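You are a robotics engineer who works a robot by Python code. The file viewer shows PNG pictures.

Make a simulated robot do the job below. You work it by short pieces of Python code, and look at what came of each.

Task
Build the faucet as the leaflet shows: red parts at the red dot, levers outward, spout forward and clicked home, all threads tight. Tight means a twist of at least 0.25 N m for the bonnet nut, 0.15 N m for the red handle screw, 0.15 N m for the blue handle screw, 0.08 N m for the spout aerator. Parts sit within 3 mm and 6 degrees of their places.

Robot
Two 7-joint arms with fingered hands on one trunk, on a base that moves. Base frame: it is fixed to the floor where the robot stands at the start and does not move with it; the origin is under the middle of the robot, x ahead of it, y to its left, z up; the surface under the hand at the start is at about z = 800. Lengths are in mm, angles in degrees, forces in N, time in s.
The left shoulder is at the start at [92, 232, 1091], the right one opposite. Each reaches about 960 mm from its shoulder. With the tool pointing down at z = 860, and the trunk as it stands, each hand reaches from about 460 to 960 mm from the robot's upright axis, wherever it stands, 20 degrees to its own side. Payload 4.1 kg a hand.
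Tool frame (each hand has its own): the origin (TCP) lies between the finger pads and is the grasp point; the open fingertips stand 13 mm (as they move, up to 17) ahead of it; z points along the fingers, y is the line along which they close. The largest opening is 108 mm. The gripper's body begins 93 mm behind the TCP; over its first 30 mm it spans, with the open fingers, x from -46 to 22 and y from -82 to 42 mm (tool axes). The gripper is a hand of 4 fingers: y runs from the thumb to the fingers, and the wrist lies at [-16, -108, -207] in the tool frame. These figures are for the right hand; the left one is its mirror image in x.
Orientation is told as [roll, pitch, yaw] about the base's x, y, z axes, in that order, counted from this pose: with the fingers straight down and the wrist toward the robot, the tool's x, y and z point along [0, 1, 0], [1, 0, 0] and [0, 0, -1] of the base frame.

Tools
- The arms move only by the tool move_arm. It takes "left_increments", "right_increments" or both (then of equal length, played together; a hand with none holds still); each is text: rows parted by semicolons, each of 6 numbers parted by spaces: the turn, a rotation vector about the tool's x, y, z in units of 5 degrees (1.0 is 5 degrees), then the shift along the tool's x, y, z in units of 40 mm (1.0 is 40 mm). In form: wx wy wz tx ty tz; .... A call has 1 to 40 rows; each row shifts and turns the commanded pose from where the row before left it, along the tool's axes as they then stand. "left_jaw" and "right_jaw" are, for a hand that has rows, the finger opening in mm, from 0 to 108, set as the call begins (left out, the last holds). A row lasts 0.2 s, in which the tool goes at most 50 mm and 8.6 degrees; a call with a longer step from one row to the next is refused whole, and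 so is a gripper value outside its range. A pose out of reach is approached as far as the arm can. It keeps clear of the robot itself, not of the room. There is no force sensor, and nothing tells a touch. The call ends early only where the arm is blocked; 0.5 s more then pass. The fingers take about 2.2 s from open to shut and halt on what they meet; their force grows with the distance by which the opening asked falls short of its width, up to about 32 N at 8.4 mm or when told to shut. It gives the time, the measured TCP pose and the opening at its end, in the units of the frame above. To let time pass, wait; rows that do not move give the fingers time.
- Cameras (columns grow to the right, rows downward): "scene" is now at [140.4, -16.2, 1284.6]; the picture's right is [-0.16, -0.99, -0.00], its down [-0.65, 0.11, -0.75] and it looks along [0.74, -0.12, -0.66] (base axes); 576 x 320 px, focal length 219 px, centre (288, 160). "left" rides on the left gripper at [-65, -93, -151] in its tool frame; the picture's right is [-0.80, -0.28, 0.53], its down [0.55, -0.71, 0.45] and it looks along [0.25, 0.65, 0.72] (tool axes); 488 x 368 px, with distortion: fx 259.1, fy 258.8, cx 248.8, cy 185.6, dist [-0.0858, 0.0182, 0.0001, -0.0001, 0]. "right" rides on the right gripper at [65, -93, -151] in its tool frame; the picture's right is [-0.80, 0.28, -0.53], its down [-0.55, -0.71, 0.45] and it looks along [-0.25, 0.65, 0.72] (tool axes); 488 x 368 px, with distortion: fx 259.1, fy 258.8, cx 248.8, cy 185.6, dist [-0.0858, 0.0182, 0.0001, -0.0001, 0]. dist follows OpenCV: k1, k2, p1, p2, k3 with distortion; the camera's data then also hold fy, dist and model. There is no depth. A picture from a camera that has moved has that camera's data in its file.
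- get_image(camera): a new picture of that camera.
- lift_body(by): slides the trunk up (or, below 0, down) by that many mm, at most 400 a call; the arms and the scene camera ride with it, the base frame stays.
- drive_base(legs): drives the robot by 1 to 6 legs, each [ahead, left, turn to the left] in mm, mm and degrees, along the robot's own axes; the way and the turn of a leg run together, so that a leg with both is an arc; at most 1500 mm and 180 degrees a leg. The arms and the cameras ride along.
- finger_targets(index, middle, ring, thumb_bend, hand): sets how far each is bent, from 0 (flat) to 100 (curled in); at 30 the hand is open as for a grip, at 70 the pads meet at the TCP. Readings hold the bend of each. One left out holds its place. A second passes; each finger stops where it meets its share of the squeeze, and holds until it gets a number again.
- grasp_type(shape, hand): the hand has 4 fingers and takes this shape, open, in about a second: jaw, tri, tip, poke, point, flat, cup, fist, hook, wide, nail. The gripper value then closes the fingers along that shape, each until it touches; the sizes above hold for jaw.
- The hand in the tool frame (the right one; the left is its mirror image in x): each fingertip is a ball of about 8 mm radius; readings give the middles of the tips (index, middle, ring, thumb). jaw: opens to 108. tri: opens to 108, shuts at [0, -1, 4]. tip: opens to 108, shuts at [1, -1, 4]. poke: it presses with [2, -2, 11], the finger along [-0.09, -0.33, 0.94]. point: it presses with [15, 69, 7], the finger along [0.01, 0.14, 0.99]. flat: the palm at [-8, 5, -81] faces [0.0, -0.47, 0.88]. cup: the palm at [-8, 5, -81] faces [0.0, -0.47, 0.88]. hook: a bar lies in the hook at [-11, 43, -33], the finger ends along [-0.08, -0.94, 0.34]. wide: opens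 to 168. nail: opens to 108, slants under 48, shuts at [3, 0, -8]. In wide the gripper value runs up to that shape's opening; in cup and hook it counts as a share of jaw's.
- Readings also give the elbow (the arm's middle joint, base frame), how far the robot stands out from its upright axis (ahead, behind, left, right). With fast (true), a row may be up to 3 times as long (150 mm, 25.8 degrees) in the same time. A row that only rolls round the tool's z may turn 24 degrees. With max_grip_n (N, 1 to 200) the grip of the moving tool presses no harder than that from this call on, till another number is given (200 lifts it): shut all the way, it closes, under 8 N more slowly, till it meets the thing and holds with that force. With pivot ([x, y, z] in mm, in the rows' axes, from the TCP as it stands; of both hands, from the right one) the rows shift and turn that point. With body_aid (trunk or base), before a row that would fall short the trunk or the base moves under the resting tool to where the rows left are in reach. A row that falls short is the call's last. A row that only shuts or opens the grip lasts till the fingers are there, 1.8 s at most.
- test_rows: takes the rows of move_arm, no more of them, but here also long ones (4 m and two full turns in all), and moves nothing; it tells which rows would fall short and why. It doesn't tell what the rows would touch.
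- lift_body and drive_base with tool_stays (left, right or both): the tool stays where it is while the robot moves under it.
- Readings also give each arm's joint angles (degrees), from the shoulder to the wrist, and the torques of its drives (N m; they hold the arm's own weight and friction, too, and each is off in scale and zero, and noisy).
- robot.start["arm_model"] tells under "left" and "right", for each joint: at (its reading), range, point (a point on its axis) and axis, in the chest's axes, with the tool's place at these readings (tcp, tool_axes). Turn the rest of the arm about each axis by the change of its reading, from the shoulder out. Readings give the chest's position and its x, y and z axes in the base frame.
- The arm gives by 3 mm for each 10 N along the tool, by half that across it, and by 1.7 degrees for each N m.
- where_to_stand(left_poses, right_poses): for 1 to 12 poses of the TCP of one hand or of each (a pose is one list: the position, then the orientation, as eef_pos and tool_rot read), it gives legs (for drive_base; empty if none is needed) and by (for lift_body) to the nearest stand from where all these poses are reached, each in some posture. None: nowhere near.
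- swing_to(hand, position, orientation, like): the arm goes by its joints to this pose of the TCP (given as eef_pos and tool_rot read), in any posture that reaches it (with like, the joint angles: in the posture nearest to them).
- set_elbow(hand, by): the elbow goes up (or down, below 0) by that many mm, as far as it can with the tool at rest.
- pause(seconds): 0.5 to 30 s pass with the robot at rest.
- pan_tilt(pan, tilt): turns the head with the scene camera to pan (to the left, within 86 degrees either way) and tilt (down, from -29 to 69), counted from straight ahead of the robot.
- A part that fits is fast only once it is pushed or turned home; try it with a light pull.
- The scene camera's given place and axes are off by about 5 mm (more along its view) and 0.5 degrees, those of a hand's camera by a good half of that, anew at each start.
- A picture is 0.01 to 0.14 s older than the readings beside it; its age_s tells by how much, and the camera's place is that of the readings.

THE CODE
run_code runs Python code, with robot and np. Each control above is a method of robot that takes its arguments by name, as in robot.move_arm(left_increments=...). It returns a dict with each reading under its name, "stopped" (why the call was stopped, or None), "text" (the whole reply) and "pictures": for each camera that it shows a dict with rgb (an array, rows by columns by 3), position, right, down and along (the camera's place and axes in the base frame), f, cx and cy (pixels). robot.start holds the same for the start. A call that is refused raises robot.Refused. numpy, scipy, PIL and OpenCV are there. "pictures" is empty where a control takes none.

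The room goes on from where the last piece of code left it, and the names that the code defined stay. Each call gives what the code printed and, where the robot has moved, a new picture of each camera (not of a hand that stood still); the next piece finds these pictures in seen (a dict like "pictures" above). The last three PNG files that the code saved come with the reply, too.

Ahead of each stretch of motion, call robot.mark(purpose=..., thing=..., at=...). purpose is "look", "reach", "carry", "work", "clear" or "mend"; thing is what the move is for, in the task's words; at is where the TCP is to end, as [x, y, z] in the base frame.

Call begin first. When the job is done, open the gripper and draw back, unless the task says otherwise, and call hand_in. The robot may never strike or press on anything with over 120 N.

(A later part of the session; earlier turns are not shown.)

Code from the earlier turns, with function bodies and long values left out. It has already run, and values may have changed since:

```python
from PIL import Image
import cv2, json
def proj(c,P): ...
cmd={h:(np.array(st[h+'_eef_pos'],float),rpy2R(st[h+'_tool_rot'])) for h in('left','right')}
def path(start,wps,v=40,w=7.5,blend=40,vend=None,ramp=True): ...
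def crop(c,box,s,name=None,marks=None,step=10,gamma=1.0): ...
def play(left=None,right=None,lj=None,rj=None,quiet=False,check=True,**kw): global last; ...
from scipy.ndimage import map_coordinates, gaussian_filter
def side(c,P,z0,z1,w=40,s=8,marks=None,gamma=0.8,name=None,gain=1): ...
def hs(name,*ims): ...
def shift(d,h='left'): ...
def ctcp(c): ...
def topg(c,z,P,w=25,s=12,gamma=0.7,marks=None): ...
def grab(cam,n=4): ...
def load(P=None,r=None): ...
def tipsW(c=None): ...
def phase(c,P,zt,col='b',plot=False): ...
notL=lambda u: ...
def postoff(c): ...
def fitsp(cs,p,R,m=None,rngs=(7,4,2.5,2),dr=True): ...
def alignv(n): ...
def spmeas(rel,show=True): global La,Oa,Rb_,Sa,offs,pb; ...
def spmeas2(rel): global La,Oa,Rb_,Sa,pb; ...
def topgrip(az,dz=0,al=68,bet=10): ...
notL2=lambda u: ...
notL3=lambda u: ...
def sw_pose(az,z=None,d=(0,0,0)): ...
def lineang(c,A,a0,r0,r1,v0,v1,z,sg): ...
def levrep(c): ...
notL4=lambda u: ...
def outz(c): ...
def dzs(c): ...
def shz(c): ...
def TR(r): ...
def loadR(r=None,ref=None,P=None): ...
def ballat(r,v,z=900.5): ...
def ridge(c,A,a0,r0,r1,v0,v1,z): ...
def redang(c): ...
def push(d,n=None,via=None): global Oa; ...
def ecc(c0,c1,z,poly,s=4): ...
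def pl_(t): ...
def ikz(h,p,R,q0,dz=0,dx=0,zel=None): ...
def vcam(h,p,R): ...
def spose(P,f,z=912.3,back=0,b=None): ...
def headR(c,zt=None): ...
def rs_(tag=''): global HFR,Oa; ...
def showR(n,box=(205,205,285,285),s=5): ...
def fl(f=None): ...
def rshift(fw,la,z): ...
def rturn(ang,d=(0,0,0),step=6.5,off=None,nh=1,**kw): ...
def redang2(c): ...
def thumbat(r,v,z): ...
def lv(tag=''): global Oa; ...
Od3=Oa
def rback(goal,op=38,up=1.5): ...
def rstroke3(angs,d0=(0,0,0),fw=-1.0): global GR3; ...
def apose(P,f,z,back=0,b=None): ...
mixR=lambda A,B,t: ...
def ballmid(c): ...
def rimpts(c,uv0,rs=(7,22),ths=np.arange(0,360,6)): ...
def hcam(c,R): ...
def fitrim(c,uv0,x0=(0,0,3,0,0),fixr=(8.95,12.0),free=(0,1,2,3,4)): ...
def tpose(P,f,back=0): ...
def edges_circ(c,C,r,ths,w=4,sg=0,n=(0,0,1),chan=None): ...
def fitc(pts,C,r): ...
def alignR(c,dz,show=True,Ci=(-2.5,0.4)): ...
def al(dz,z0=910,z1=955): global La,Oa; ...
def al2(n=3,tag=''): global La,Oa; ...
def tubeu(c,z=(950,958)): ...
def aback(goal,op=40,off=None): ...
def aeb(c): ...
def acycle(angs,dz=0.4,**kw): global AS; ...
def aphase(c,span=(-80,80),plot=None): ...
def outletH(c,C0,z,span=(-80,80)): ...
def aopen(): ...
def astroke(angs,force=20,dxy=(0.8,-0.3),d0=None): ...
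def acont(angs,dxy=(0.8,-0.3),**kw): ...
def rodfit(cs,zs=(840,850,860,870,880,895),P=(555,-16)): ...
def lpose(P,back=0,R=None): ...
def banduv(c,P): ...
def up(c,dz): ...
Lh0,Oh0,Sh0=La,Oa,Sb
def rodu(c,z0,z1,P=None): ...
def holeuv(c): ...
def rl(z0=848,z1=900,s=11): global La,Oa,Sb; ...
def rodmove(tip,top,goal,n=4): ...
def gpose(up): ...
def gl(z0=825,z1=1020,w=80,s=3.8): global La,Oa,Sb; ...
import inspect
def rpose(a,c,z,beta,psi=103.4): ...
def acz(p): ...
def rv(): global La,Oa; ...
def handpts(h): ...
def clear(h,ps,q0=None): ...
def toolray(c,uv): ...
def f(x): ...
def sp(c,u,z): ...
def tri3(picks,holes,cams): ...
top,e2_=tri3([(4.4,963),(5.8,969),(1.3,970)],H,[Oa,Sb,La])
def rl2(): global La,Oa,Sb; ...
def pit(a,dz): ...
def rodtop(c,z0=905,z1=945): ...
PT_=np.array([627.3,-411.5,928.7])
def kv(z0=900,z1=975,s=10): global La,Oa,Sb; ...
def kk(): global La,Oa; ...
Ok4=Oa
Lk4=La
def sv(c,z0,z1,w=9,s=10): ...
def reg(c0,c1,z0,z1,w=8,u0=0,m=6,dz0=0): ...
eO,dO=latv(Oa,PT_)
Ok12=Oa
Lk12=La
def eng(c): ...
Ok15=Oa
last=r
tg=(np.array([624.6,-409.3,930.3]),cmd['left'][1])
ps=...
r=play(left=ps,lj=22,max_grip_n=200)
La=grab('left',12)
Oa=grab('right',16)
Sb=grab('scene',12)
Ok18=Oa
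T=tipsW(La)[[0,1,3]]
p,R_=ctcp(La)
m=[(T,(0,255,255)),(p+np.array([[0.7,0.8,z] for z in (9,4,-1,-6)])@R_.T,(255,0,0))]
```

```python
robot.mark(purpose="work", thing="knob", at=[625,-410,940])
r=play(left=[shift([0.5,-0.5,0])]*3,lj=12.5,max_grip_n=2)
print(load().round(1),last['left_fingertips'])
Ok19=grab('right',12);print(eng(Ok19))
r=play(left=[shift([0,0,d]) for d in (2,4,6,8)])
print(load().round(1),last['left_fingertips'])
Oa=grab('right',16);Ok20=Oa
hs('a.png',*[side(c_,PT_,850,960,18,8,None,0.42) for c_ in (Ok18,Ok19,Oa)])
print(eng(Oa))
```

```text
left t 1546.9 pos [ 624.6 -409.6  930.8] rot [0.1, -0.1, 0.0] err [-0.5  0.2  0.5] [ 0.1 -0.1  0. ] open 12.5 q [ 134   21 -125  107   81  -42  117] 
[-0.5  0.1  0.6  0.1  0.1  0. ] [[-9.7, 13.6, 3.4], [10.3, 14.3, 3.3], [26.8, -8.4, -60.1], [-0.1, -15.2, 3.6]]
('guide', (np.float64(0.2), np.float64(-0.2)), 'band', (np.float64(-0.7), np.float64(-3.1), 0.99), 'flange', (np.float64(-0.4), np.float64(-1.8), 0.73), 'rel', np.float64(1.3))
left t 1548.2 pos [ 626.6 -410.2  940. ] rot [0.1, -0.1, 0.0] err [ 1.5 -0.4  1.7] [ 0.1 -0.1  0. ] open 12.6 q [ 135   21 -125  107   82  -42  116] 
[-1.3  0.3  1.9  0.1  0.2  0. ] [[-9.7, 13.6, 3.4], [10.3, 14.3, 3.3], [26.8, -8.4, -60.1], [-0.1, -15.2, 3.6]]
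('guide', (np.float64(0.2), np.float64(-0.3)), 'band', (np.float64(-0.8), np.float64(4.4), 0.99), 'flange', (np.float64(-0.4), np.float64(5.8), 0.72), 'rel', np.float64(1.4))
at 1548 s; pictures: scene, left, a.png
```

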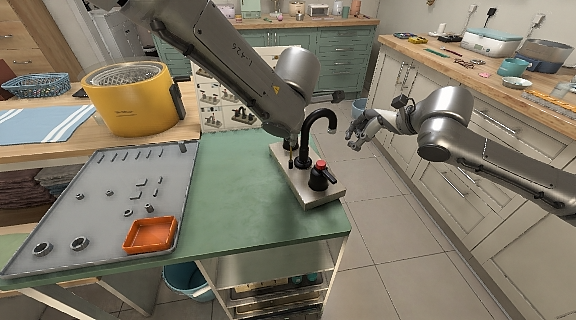

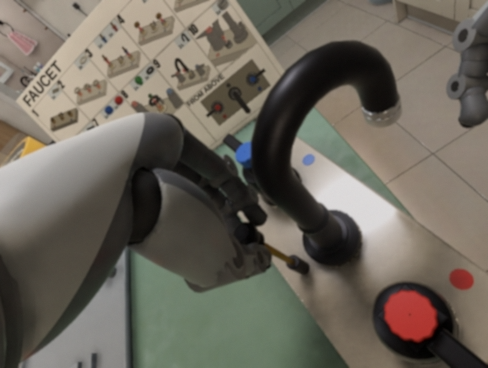

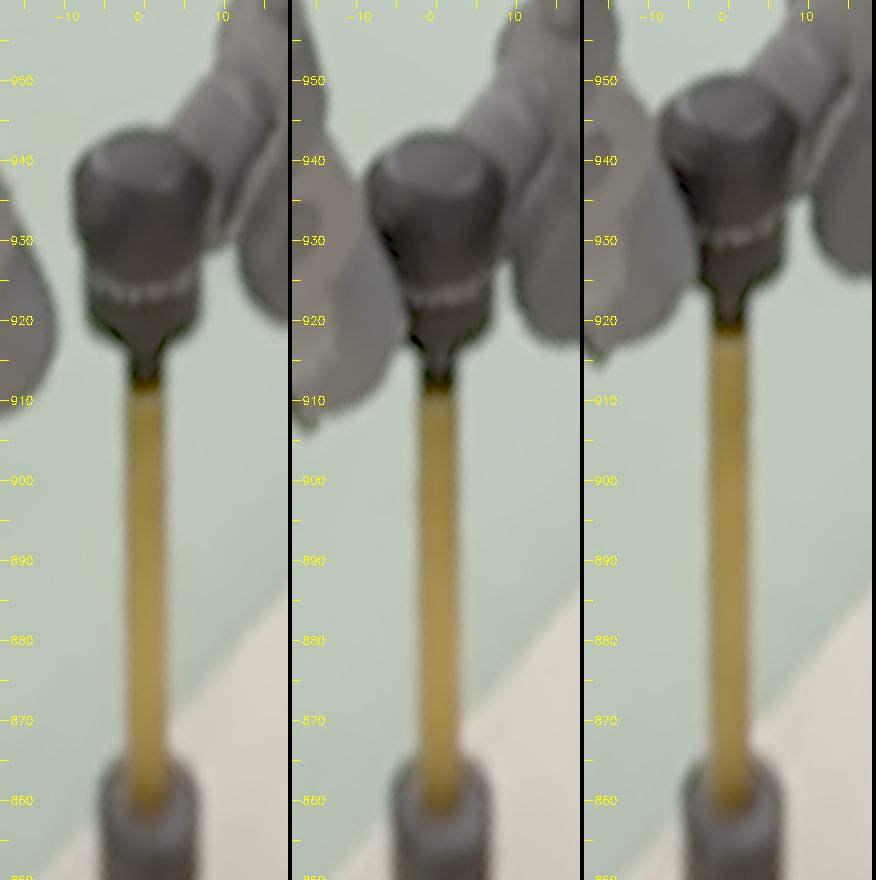

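```python
robot.mark(purpose="work", thing="lift rod", at=[626,-410,931])
dd=eO*0.5+dO*0.6
r=play(left=[shift(dd*k+[0,0,-d]) for k,d in ((0.5,2.5),(1,5.5),(1,8),(1,9))],quiet=True)
robot.mark(purpose="clear", thing="knob", at=[626,-410,975])
r=play(left=[cmd['left']]*3,lj=26,max_grip_n=200)
print(load().round(1),last['left_fingertips'])
La=grab('left',12);Oa=grab('right',16);Ok21=Oa;Lk21=La
hs('a.png',*[side(c_,PT_,850,960,18,8,None,0.42) for c_ in (Ok12,Oa,Lk12,La)])
print(eng(Oa),rodu(Oa,870,905),rodu(La,876,905))
```

```text
left t 1550.5 pos [ 626.3 -409.4  929.5] rot [0.1, -0.1, 0.0] err [0.45 0.2  0.2 ] [ 0.1 -0.1  0. ] open 23.5 q [ 134   20 -125  107   81  -42  117] 
[-0.3 -0.6  0.8  0.1  0.1  0.1] [[-9.3, 20.0, 2.9], [10.1, 19.6, 3.6], [26.8, -8.4, -60.1], [1.0, -20.7, 3.5]]
('guide', (np.float64(0.2), np.float64(-0.3)), 'band', (np.float64(-0.8), np.float64(-2.4), 0.99), 'flange', (np.float64(-0.8), np.float64(-1.1), 0.96), 'rel', np.float64(1.3)) [-0.    0.38] [ 0.   -1.59]
at 1551 s; pictures: scene, left, a.png
```

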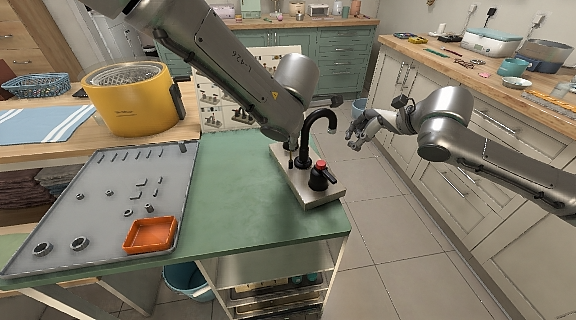

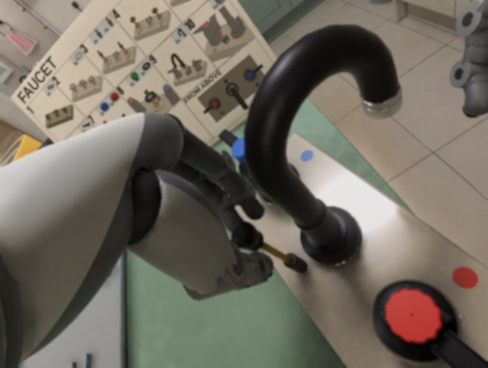

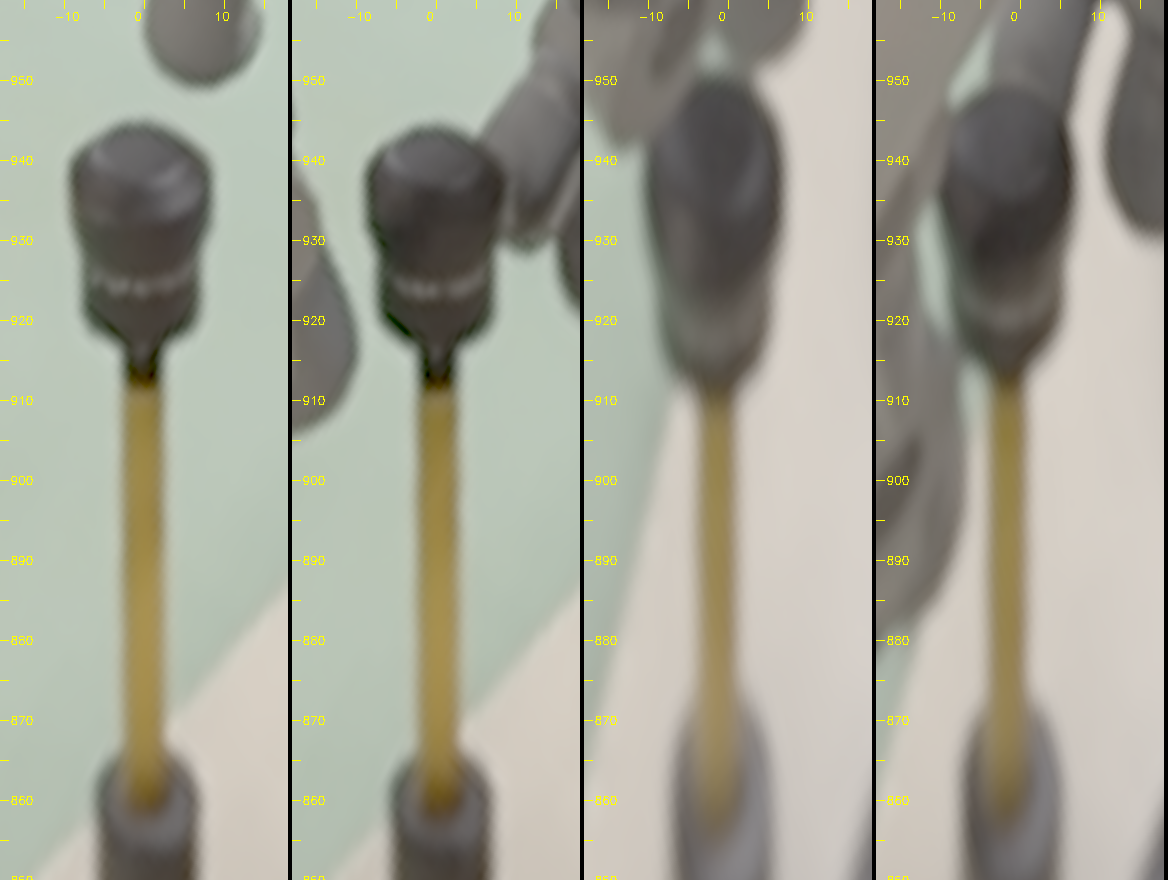

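```python
robot.mark(purpose="clear", thing="knob", at=[610,-385,1010])
p,R_=cmd['left']
PLs=path(cmd['left'],[(p+[0,0,40],R_),(p+[-15,25,85],R_)],v=22,w=7,blend=15)
print(clear('left',PLs))
r=play(left=PLs,lj=40)
La=grab('left',16);Oa=grab('right',16);Sb=grab('scene',16)
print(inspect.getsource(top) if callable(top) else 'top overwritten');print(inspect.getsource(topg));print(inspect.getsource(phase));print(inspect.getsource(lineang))
```

```text
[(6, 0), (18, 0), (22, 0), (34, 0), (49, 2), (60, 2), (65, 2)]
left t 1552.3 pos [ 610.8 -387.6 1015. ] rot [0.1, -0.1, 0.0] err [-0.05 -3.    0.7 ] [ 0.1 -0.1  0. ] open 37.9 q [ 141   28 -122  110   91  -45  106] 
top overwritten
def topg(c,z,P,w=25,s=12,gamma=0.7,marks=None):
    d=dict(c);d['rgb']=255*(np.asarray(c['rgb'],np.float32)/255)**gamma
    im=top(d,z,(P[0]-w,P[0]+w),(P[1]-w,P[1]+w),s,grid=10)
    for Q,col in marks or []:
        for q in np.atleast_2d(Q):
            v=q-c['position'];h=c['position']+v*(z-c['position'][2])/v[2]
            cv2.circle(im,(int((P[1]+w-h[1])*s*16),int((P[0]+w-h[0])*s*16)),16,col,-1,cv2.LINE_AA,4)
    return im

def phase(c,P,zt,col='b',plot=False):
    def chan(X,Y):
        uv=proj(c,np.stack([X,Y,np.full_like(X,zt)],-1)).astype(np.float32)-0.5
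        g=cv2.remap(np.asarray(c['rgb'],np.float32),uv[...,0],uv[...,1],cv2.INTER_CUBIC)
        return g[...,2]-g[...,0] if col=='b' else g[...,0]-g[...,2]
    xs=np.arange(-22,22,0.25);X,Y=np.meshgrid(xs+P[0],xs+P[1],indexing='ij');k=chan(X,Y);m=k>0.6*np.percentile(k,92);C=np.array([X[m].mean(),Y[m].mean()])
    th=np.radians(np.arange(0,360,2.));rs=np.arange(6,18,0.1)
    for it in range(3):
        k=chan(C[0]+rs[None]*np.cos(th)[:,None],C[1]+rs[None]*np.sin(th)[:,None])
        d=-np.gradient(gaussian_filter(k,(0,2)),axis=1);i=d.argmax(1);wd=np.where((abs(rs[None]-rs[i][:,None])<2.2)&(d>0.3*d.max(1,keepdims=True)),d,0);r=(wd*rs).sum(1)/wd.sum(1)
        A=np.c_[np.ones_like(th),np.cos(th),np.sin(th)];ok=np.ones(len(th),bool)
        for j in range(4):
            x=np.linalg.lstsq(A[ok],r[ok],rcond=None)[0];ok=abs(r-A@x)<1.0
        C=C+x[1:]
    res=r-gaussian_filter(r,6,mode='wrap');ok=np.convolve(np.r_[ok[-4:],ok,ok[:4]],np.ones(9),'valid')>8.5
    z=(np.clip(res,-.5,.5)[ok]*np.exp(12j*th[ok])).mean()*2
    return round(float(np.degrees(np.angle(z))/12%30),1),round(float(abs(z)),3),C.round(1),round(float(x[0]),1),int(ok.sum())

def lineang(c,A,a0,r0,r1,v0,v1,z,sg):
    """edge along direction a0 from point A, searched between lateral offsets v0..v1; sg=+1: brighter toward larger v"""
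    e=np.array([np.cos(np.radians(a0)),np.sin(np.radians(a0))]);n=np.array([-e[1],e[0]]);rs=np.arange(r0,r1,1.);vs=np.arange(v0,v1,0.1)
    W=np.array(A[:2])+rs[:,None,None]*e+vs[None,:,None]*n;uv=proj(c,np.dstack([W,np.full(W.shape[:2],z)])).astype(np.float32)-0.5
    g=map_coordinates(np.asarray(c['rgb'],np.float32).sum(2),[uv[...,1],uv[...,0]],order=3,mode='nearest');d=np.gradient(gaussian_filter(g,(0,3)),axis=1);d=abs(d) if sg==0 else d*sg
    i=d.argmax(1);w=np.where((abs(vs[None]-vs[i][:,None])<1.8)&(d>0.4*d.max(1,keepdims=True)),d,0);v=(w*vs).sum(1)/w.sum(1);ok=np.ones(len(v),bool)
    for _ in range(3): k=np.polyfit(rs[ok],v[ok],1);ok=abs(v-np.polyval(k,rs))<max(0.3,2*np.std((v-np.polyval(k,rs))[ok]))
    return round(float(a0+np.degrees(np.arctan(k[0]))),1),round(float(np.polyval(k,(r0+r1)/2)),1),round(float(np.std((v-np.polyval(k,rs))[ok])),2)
at 1552 s; pictures: scene, left
```

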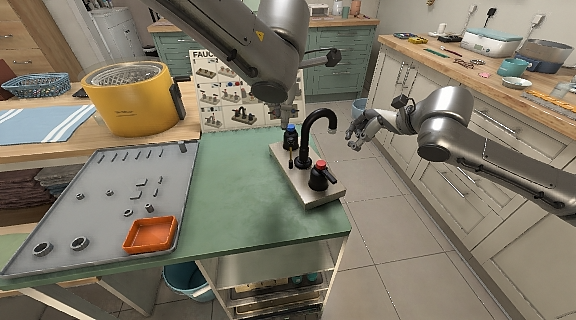

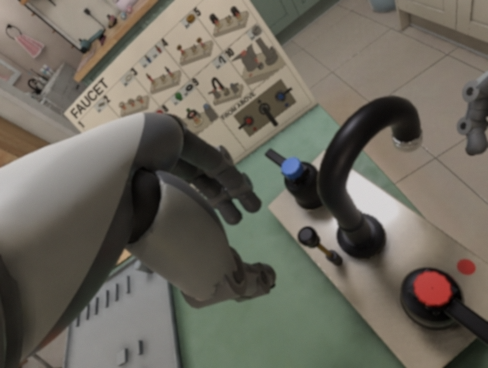

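```python
def topv(c,z,P,w=25,s=12,gamma=0.6,wy=None):
    wy=wy or w
    X,Y=np.meshgrid(np.arange(P[0]+w,P[0]-w,-1/s),np.arange(P[1]+wy,P[1]-wy,-1/s),indexing='ij')
    uv=proj(c,np.stack([X,Y,np.full_like(X,z)],-1)).astype(np.float32)-0.5
    g=cv2.remap(np.asarray(c['rgb'],np.float32),uv[...,0],uv[...,1],cv2.INTER_CUBIC);return (255*(g.clip(0,255)/255)**gamma).astype(np.uint8)
PRn=np.array([547,-473.]);PBn=np.array([732,-424.])
for n in ('Og1','Oh0','Ok1','Oa','La','Lk12','Lk17'):
    c_=globals()[n]
    try: print(n,np.array(c_['position']).round(),phase(c_,PRn,917,'r'))
    except Exception as e: print(n,e)
hs('a.png',*[topv(globals()[n],917,PRn-[8,0],34,6) for n in ('Og1','Oh0','Oa','La')])
hs('b.png',topv(La,833.5,(640,-449),175,2.6,wy=125),topv(Oa,833.5,(640,-449),175,2.6,wy=125))
```

```text
Og1 [ 507. -587. 1081.] (13.3, 0.187, array([ 544.5, -477.5]), 12.3, 154)
Oh0 [ 509. -588. 1081.] (13.7, 0.207, array([ 545.8, -476.9]), 12.4, 153)
Ok1 [ 502. -591. 1085.] (13.6, 0.188, array([ 545.1, -478.1]), 12.2, 156)
Oa [ 502. -589. 1085.] (13.0, 0.175, array([ 545.3, -477. ]), 12.2, 156)
La [ 518. -451. 1163.] (15.2, 0.17, array([ 545.1, -473.6]), 12.8, 180)
Lk12 [ 533. -474. 1110.] (14.3, 0.248, array([ 544.5, -475. ]), 12.7, 180)
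Lk17 [ 533. -473. 1109.] (14.7, 0.208, array([ 544.1, -474.7]), 12.6, 180)
at 1552 s; pictures: a.png, b.png
```

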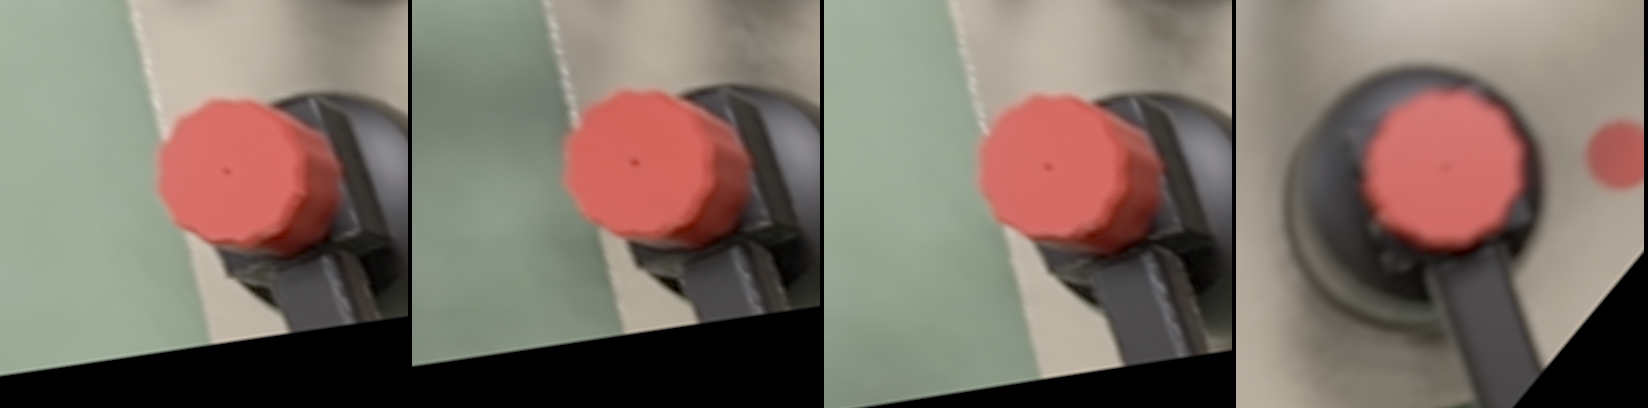

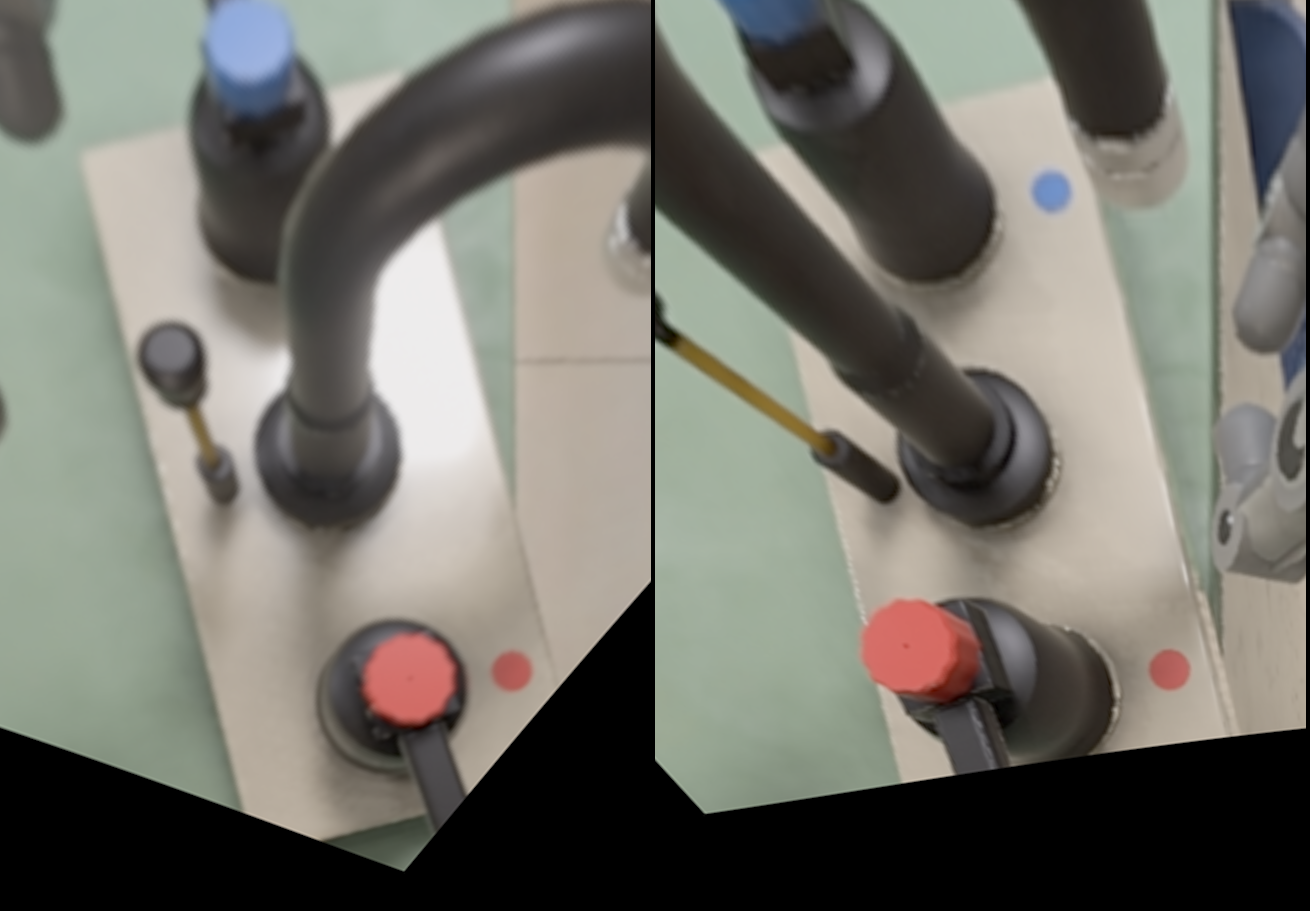

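```python
PRl=np.array([545.1,-473.6]);PBl=phase(La,PBn,917,'b');print(PBl)
PBl=PBl[2];print('posts line',np.degrees(np.arctan2(*(PBl-PRl)[::-1])).round(1),np.linalg.norm(PBl-PRl).round(1))
for n in ('La','Oa'):
    c_=globals()[n]
    print(n,'back edge',lineang(c_,(640,-449),14.5,-100 if n=='La' else -70,110,52,72,833.5,0),'front',lineang(c_,(640,-449),14.5,-80,20 if n=='La' else 90,-72,-52,833.5,0))
for z in (905,):
    print('red',lineang(La,PRl,194.5,34,48,-14,-2,z,-1),lineang(La,PRl,194.5,34,42,2,16,z,1))
    print('blue',lineang(La,PBl,14.5,30,62,-16,0,z,-1),lineang(La,PBl,14.5,30,62,0,16,z,1))
hs('a.png',topv(La,905,PRl-[25,6],50,7),topv(La,905,PBl+[25,6],55,7))
hs('b.png',side(Oa,(640,-449,0),825,1020,150,3,None,0.6))
Image.fromarray(crop(Sb,(255,95,365,215),8,step=0,gamma=0.7)).save('c.png')
```

```text
(13.0, 0.06, array([ 728.6, -427.6]), 12.9, 121)
posts line 14.1 189.2
La back edge (14.1, 63.7, 0.1) front (15.4, -64.7, 0.33)
Oa back edge (16.3, 62.0, 3.55) front (13.6, -66.6, 0.3)
red (200.7, -3.1, 0.09) (232.7, 11.6, 0.6)
blue (18.0, -3.7, 0.03) (17.7, 9.7, 0.09)
at 1552 s; pictures: a.png, b.png, c.png
```

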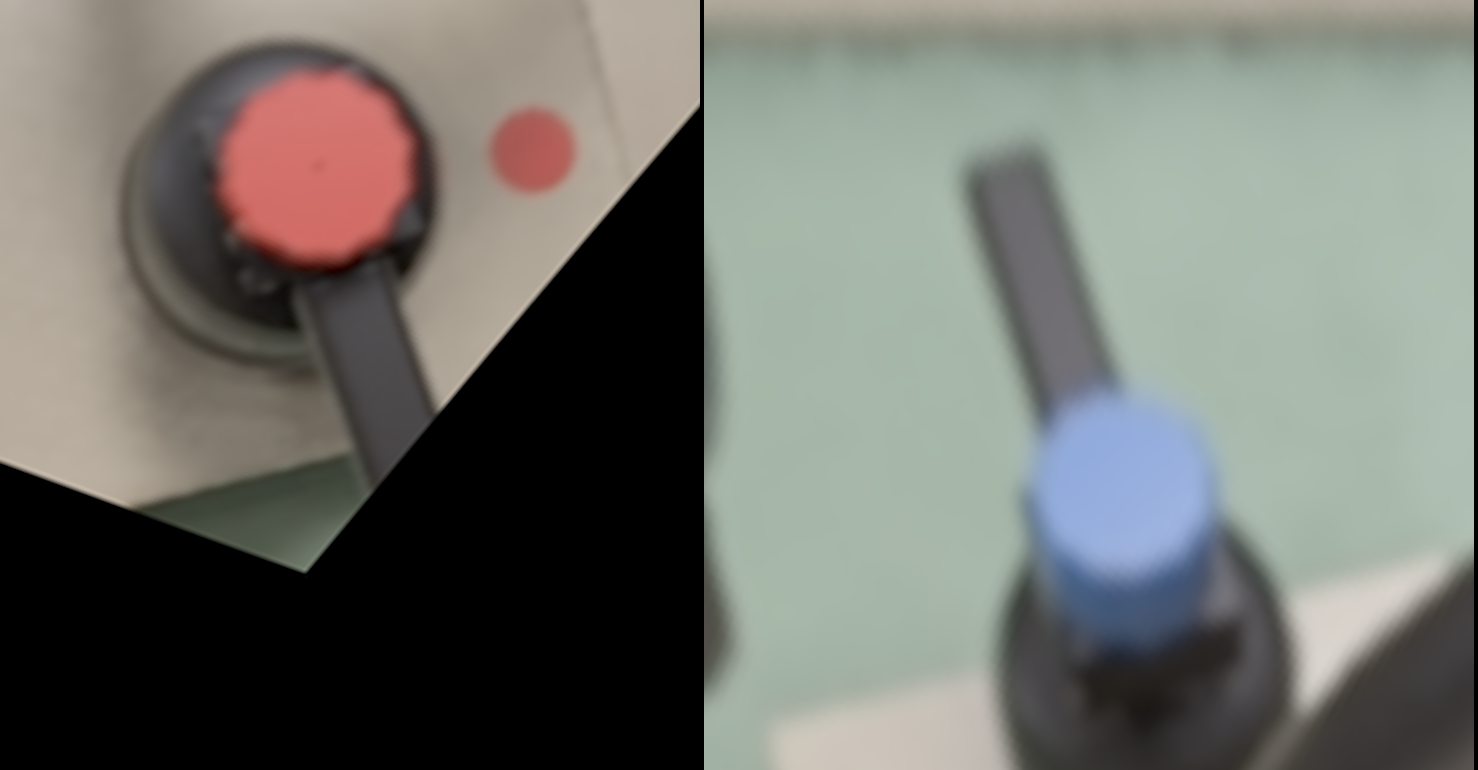

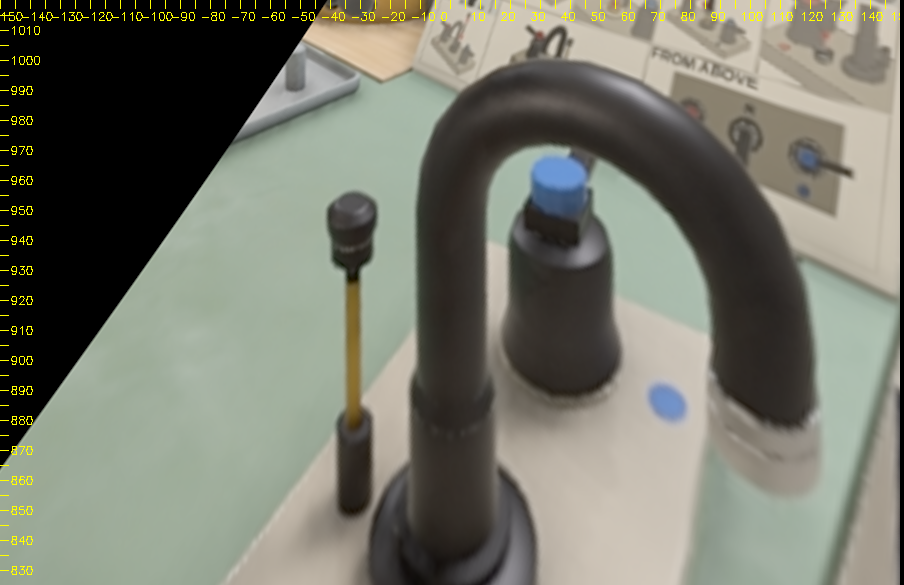

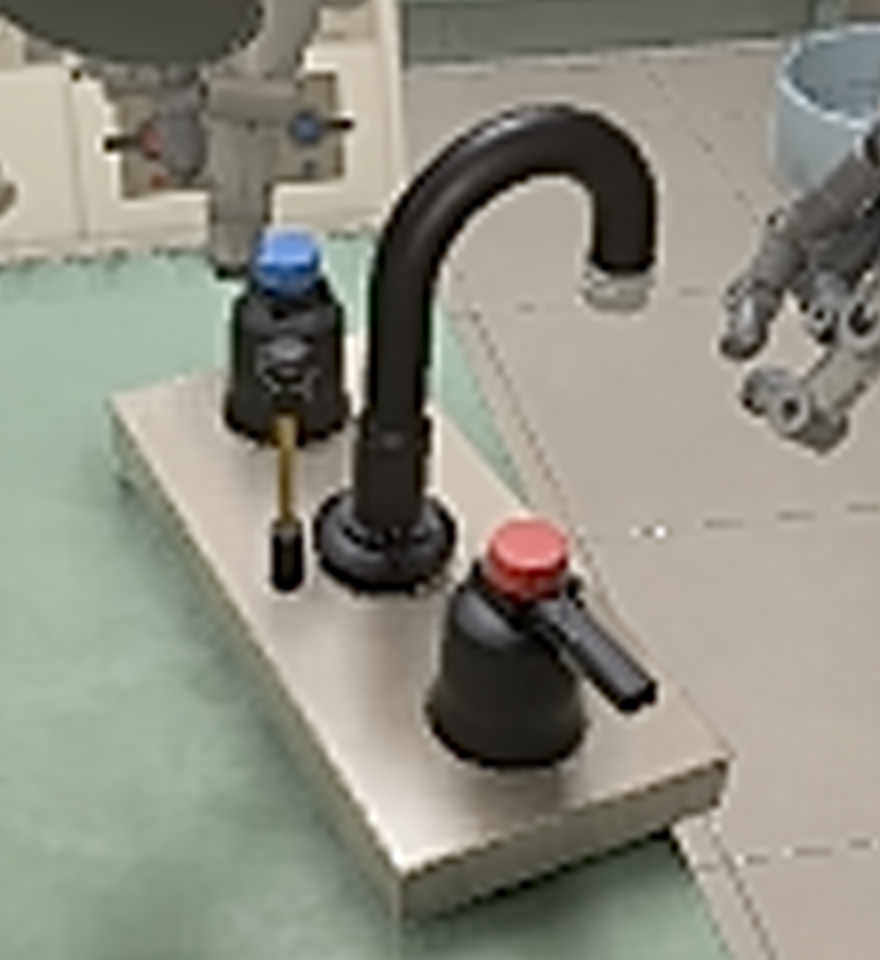

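```python
robot.mark(purpose="clear", thing="faucet", at=[520,-600,965])
tg=(np.array([520.,-600,965]),cmd['right'][1])
PRs=path(cmd['right'],[tg],v=25,w=5)
print(clear('right',PRs))
c_=vcam('right',*tg);print(c_['position'])
r=play(right=PRs,rj=40)
Oa=grab('right',20);La=grab('left',20);Sb=grab('scene',20)
pr=phase(Oa,PRn,917,'r');pb=phase(Oa,PBn,917,'b');print(pr,pb)
hs('a.png',topv(Oa,905,pr[2]-[30,8],55,7),topv(Sb,905,PRl-[30,8],55,7))
Image.fromarray(topv(Oa,833.5,(610,-455),175,2.8,wy=125)).save('b.png')
```

```text
[(33, 2), (47, 4), (69, 4), (91, 4), (106, 4), (114, 4)]
[ 418.9  -623.71 1124.26]
right t 1553.9 pos [ 516.3 -600.7  965.7] rot [38.3, -0.1, -9.6] err [-3.7 -0.7  0.7] [ 0.28 -0.15  0.4 ] open 38.9 q [  6  88   1 141  70 -50  84] 
(13.8, 0.109, array([ 544.5, -478.1]), 12.3, 160) (7.3, 0.147, array([ 726.5, -433. ]), 12.3, 77)
at 1554 s; pictures: scene, right, a.png, b.png
```

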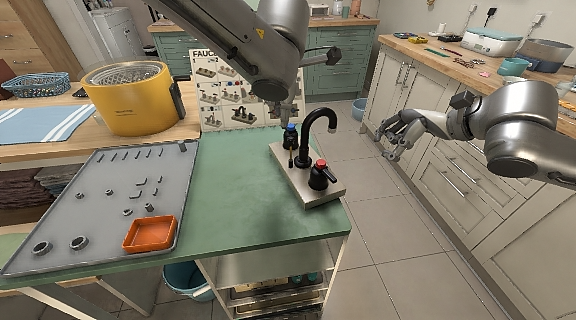

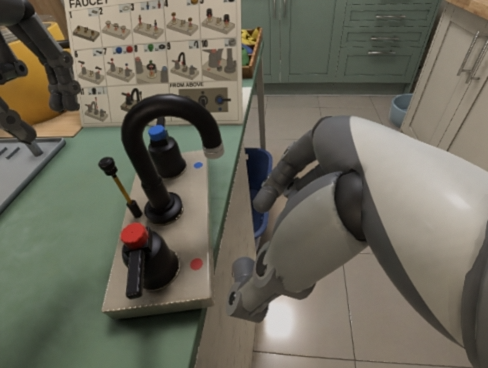

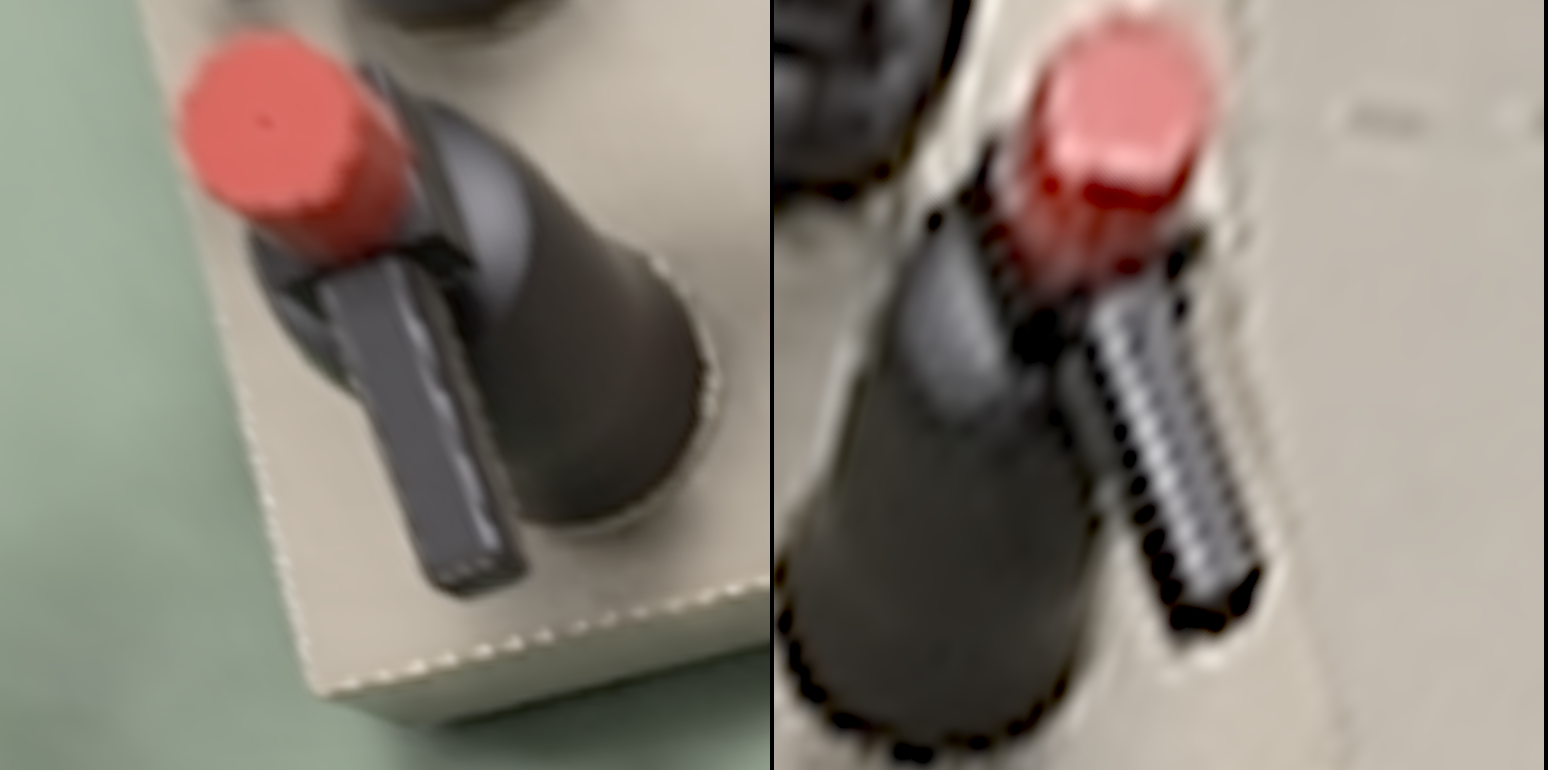

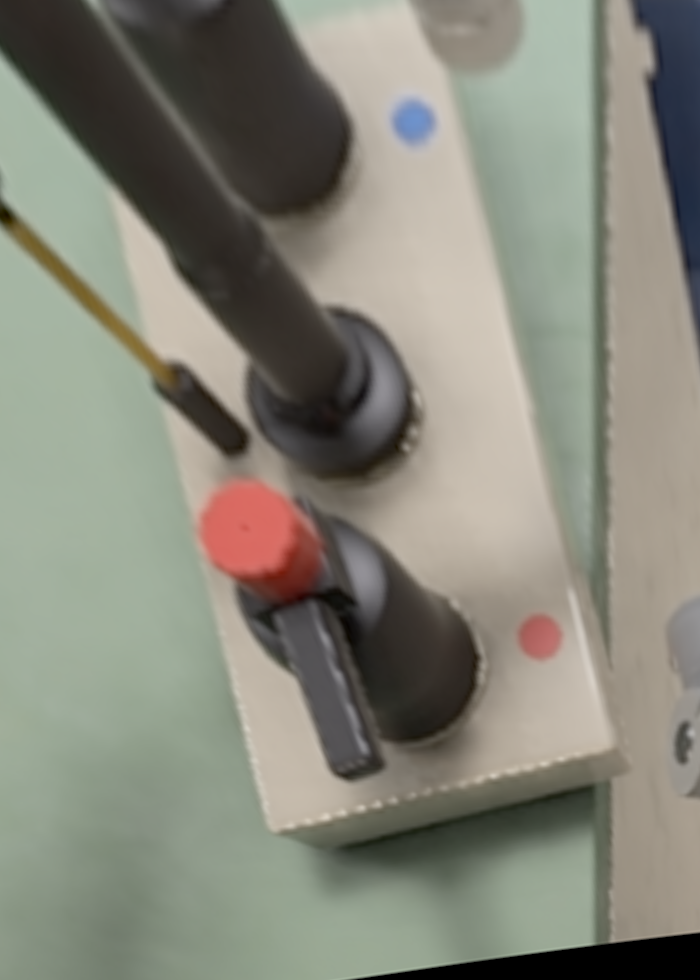

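```python
print('now O: lever',lineang(Oa,pr[2],200,34,58,-14,-1,905,-1),'deck',lineang(Oa,(640,-449),14,-140,-105,52,72,833.5,0),lineang(Oa,(640,-449),14,-60,90,-74,-56,833.5,0))
names=['Ob0','Ob4','Oc0','Od0','Od3','Le0','Oe0','Le1','Oe1','Oe5','Lf0','Of0','Lg1','Og1','Lg4','Sg4','Lh0','Oh0','Sh0','La0','Ok1']
ims=[]
for n in names:
    c_=globals()[n];im=topv(c_,905,np.array([520,-478]),70,1.8,wy=70).copy();cv2.putText(im,n+' '+str(np.array(c_['position']).round().astype(int)),(3,14),0,0.42,(255,255,0),1);ims.append(im)
Image.fromarray(np.vstack([np.hstack(ims[i:i+7]) for i in range(0,21,7)])).save('a.png')
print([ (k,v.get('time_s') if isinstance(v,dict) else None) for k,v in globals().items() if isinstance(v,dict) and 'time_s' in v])
print(Oa.keys())
```

```text
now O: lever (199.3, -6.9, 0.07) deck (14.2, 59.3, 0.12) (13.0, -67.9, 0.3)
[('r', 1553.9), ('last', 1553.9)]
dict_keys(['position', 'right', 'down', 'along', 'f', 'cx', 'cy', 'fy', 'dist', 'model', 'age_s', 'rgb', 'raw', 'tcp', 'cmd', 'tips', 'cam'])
at 1554 s; pictures: a.png
```

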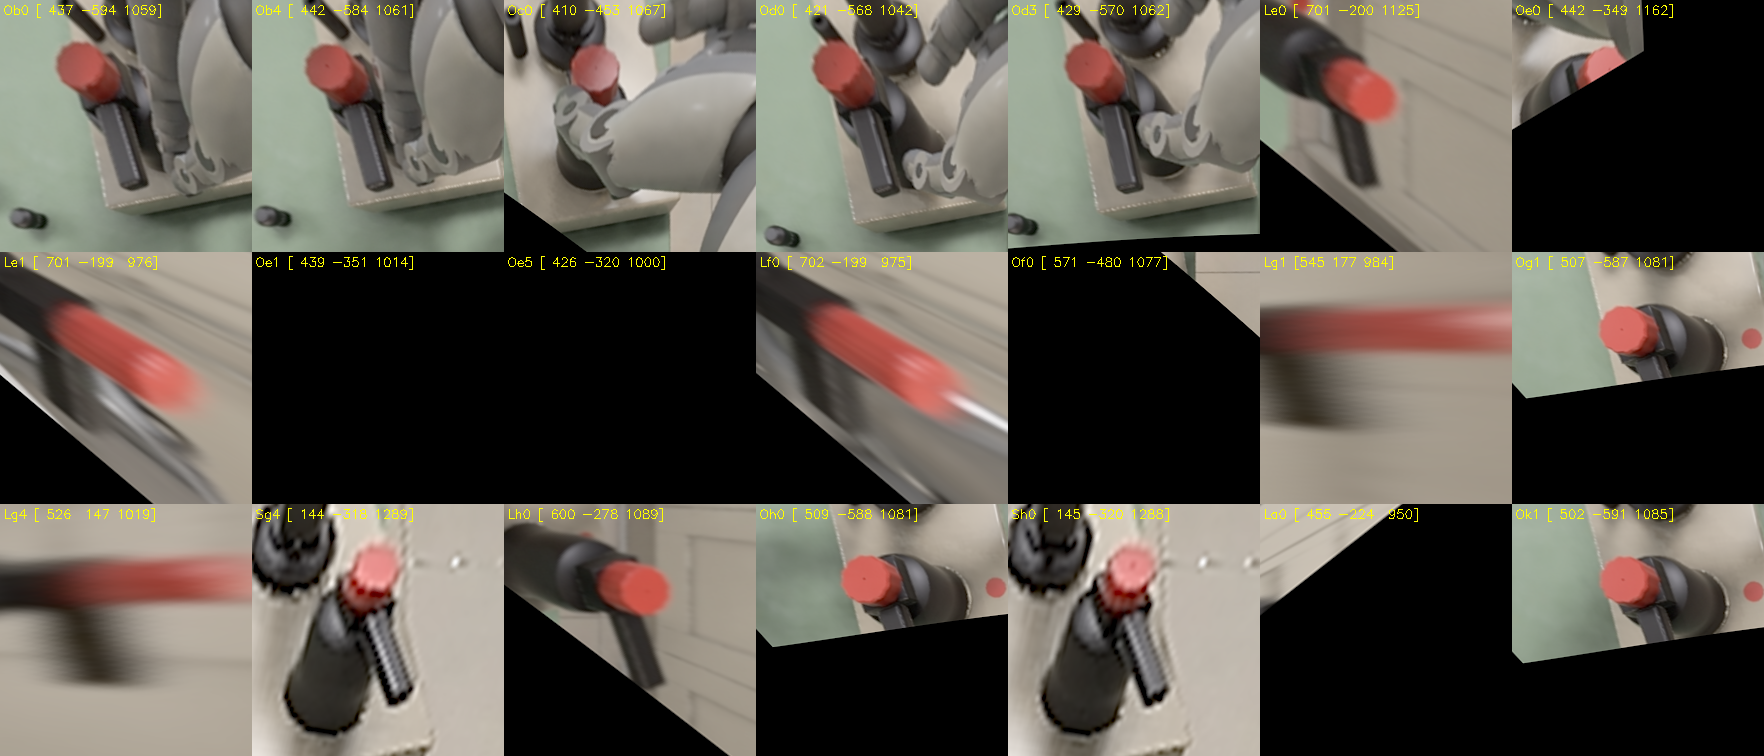

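```python
def prof(c,A,a0,r0,r1,z,v0=-22,v1=22):
    e=np.array([np.cos(np.radians(a0)),np.sin(np.radians(a0))]);n=np.array([-e[1],e[0]]);rs=np.arange(r0,r1,0.5);vs=np.arange(v0,v1,0.1)
    W=np.array(A[:2])+rs[:,None,None]*e+vs[None,:,None]*n;uv=proj(c,np.dstack([W,np.full(W.shape[:2],z)])).astype(np.float32)-0.5
    return cv2.remap(np.asarray(c['rgb'],np.float32),uv[...,0],uv[...,1],cv2.INTER_CUBIC)
ims=[]
for n in ('Ob0','Ob4','Od0','Od3','Le0','Lh0','Sh0','Oa','Sb'):
    c_=globals()[n];A0_=(549,-466) if n[:2] in('Ob','Od','Le') else (545,-475);a0=192 if n[:2] in('Ob','Od','Le') else 200
    im=prof(c_,A0_,a0,-20,80,905,-25,25);im=cv2.resize((255*(im.clip(0,255)/255)**0.6).astype(np.uint8),(200,400)).copy();cv2.putText(im,n+' %d'%a0,(3,14),0,0.45,(255,255,0),1);ims.append(im)
hs('a.png',*ims)
for n,A0_,a0 in(('Ob0',(549,-466),192),('Ob4',(549,-466),192),('Od0',(549,-466),192),('Od3',(549,-466),192),('Oa',(545,-475),200)):
    c_=globals()[n];print(n,lineang(c_,A0_,a0,38,60,-16,0,905,-1),'deck',lineang(c_,(640,-445),12,-140,-108,48,76,833.5,0))
for n,A0_,a0 in(('Le0',(549,-466),192),('Lh0',(545,-475),200)):
    c_=globals()[n];print(n,lineang(c_,A0_,a0,34,58,-20,4,905,-1),lineang(c_,A0_,a0,34,58,0,20,905,1))
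```

```text
Ob0 (197.1, -6.0, 0.06) deck (-4.1, 59.8, 6.19)
Ob4 (195.6, -9.3, 0.04) deck (0.1, 61.2, 7.25)
Od0 (196.1, -8.3, 0.03) deck (-13.8, 65.2, 4.31)
Od3 (191.6, -11.6, 0.09) deck (-7.2, 62.3, 7.05)
Oa (199.2, -4.2, 0.07) deck (14.1, 51.1, 0.11)
Le0 (193.8, -13.4, 0.29) (181.9, 17.0, 0.24)
Lh0 (222.6, -11.9, 2.21) (199.2, 3.0, 0.09)
at 1554 s; pictures: a.png
```

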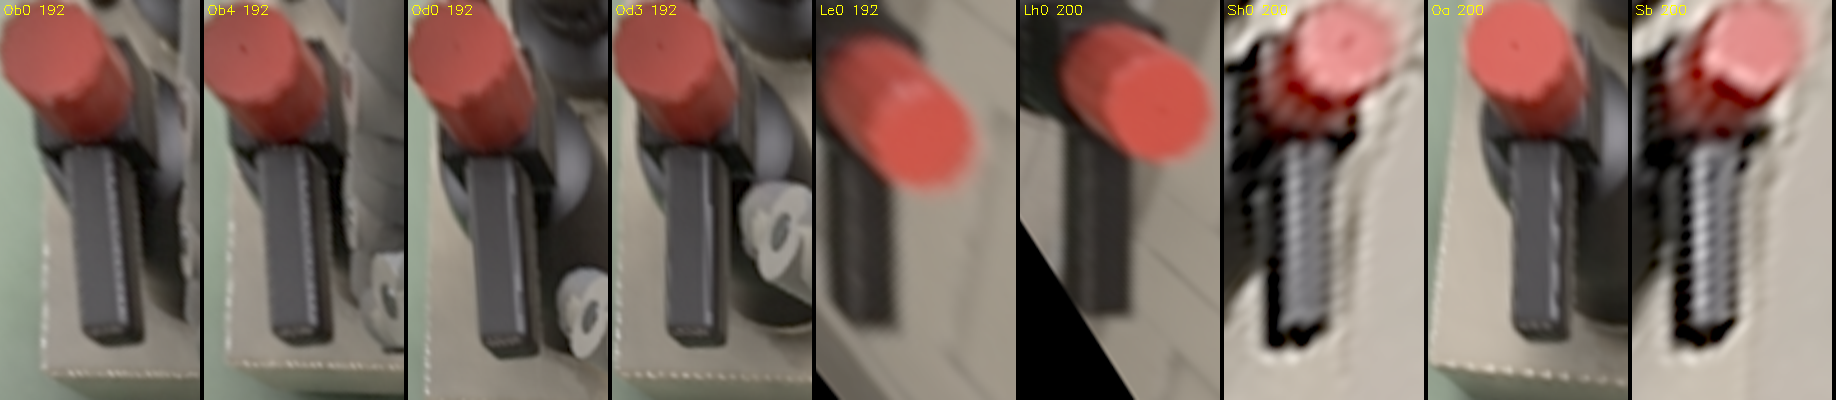

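```python
def edges(c,A,a0,r0,r1,z,v0,v1):
    g=prof(c,A,a0,r0,r1,z,v0,v1).sum(2);g=np.log(g+20);d=np.gradient(gaussian_filter(g,(0.5,3)),axis=1);vs=np.arange(v0,v1,0.1);rs=np.arange(r0,r1,0.5);m=d.mean(0);out=[]
    from scipy.signal import find_peaks
    for sg in(1,-1):
        for i in find_peaks(sg*m,height=0.25*abs(m).max())[0]:
            w=np.where((abs(vs-vs[i])<1.6)[None],np.clip(sg*d,0,None),0)**2;v=(w*vs).sum(1)/w.sum(1);k=np.polyfit(rs,v,1)
            out.append((round(vs[i],1),sg,round(a0+np.degrees(np.arctan(k[0])),1),round(np.std(v-np.polyval(k,rs)),2)))
    return [tuple(float(x) for x in o) for o in sorted(out)]
print('O',edges(Oa,(545,-475),199.5,18,60,905,-14,18))
print('O far',edges(Oa,(545,-475),199.5,36,60,905,-14,18))
print('L',edges(La,(545,-474),199.5,17,37,905,-14,16))
print('S',edges(Sb,(545,-474),199.5,22,60,905,-18,14))
print('Lh0',edges(Lh0,(545,-475),199.5,34,58,905,-16,10))
print('Od3',edges(Od3,(549,-466),191.6,20,60,905,-16,12))
for n,c_ in(('O',Oa),('L',La),('S',Sb)):
    print(n,'deck back',edges(c_,(640,-449),14,-135 if n!='L' else -100,-100 if n=='O' else 100,833.5,54,72),'front',edges(c_,(640,-449),14,-125 if n=='O' else -80,100 if n=='O' else -20,833.5,-76,-56))
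print('O end',edges(Oa,(640-145*np.cos(.244),-449-145*np.sin(.244)),104,-55,55,833.5,-10,10))
print('Od3 deck',edges(Od3,(640,-445),9.5,-140,-108,833.5,45,72),edges(Od3,(640-145*np.cos(.166),-449-145*np.sin(.166)),99.5,-45,45,833.5,-14,14))
```

```text
code606:8: RuntimeWarning: invalid value encountered in divide
  w=np.where((abs(vs-vs[i])<1.6)[None],np.clip(sg*d,0,None),0)**2;v=(w*vs).sum(1)/w.sum(1);k=np.polyfit(rs,v,1)
O [(-3.4, -1.0, 197.3, 0.47), (5.8, 1.0, 199.6, 0.2), (8.2, -1.0, 199.5, 0.26), (9.8, 1.0, nan, nan), (12.4, -1.0, 200.9, 0.3)]
O far [(-3.5, -1.0, 199.1, 0.07), (5.8, 1.0, 199.9, 0.19), (8.2, -1.0, 199.0, 0.2), (9.8, 1.0, 200.1, 0.19), (12.4, -1.0, 201.6, 0.26)]
code606:4: RuntimeWarning: invalid value encountered in log
  g=prof(c,A,a0,r0,r1,z,v0,v1).sum(2);g=np.log(g+20);d=np.gradient(gaussian_filter(g,(0.5,3)),axis=1);vs=np.arange(v0,v1,0.1);rs=np.arange(r0,r1,0.5);m=d.mean(0);out=[]
L []
S []
Lh0 [(-13.2, -1.0, 201.3, 0.5), (-10.2, 1.0, 198.3, 0.41), (-5.9, -1.0, 199.7, 0.11), (2.5, 1.0, 199.2, 0.06)]
Od3 [(-11.1, -1.0, 190.5, 0.29), (-2.1, 1.0, 192.2, 0.18), (0.3, -1.0, 192.9, 0.25), (2.0, 1.0, 192.4, 0.14), (4.9, -1.0, 194.6, 0.25), (7.6, 1.0, nan, nan), (11.3, 1.0, nan, nan)]
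O deck back [(59.4, -1.0, 13.9, 0.11)] front [(-67.7, 1.0, 13.8, 0.25)]
L deck back [(64.1, -1.0, 14.1, 0.16)] front [(-66.1, -1.0, nan, nan), (-63.6, 1.0, 12.8, 0.24)]
S deck back [(65.0, -1.0, 14.1, 0.2)] front [(-62.4, -1.0, nan, nan), (-56.6, -1.0, nan, nan)]
O end [(-2.1, -1.0, 103.9, 0.24), (8.2, -1.0, nan, nan)]
Od3 deck [(45.6, 1.0, nan, nan), (61.3, 1.0, 9.8, 0.38), (63.4, -1.0, 10.4, 0.31)] [(-6.1, -1.0, 100.1, 0.19), (3.7, -1.0, 100.2, 0.15), (5.8, 1.0, 100.1, 0.13)]
at 1554 s; pictures: none, as the robot has not moved
```

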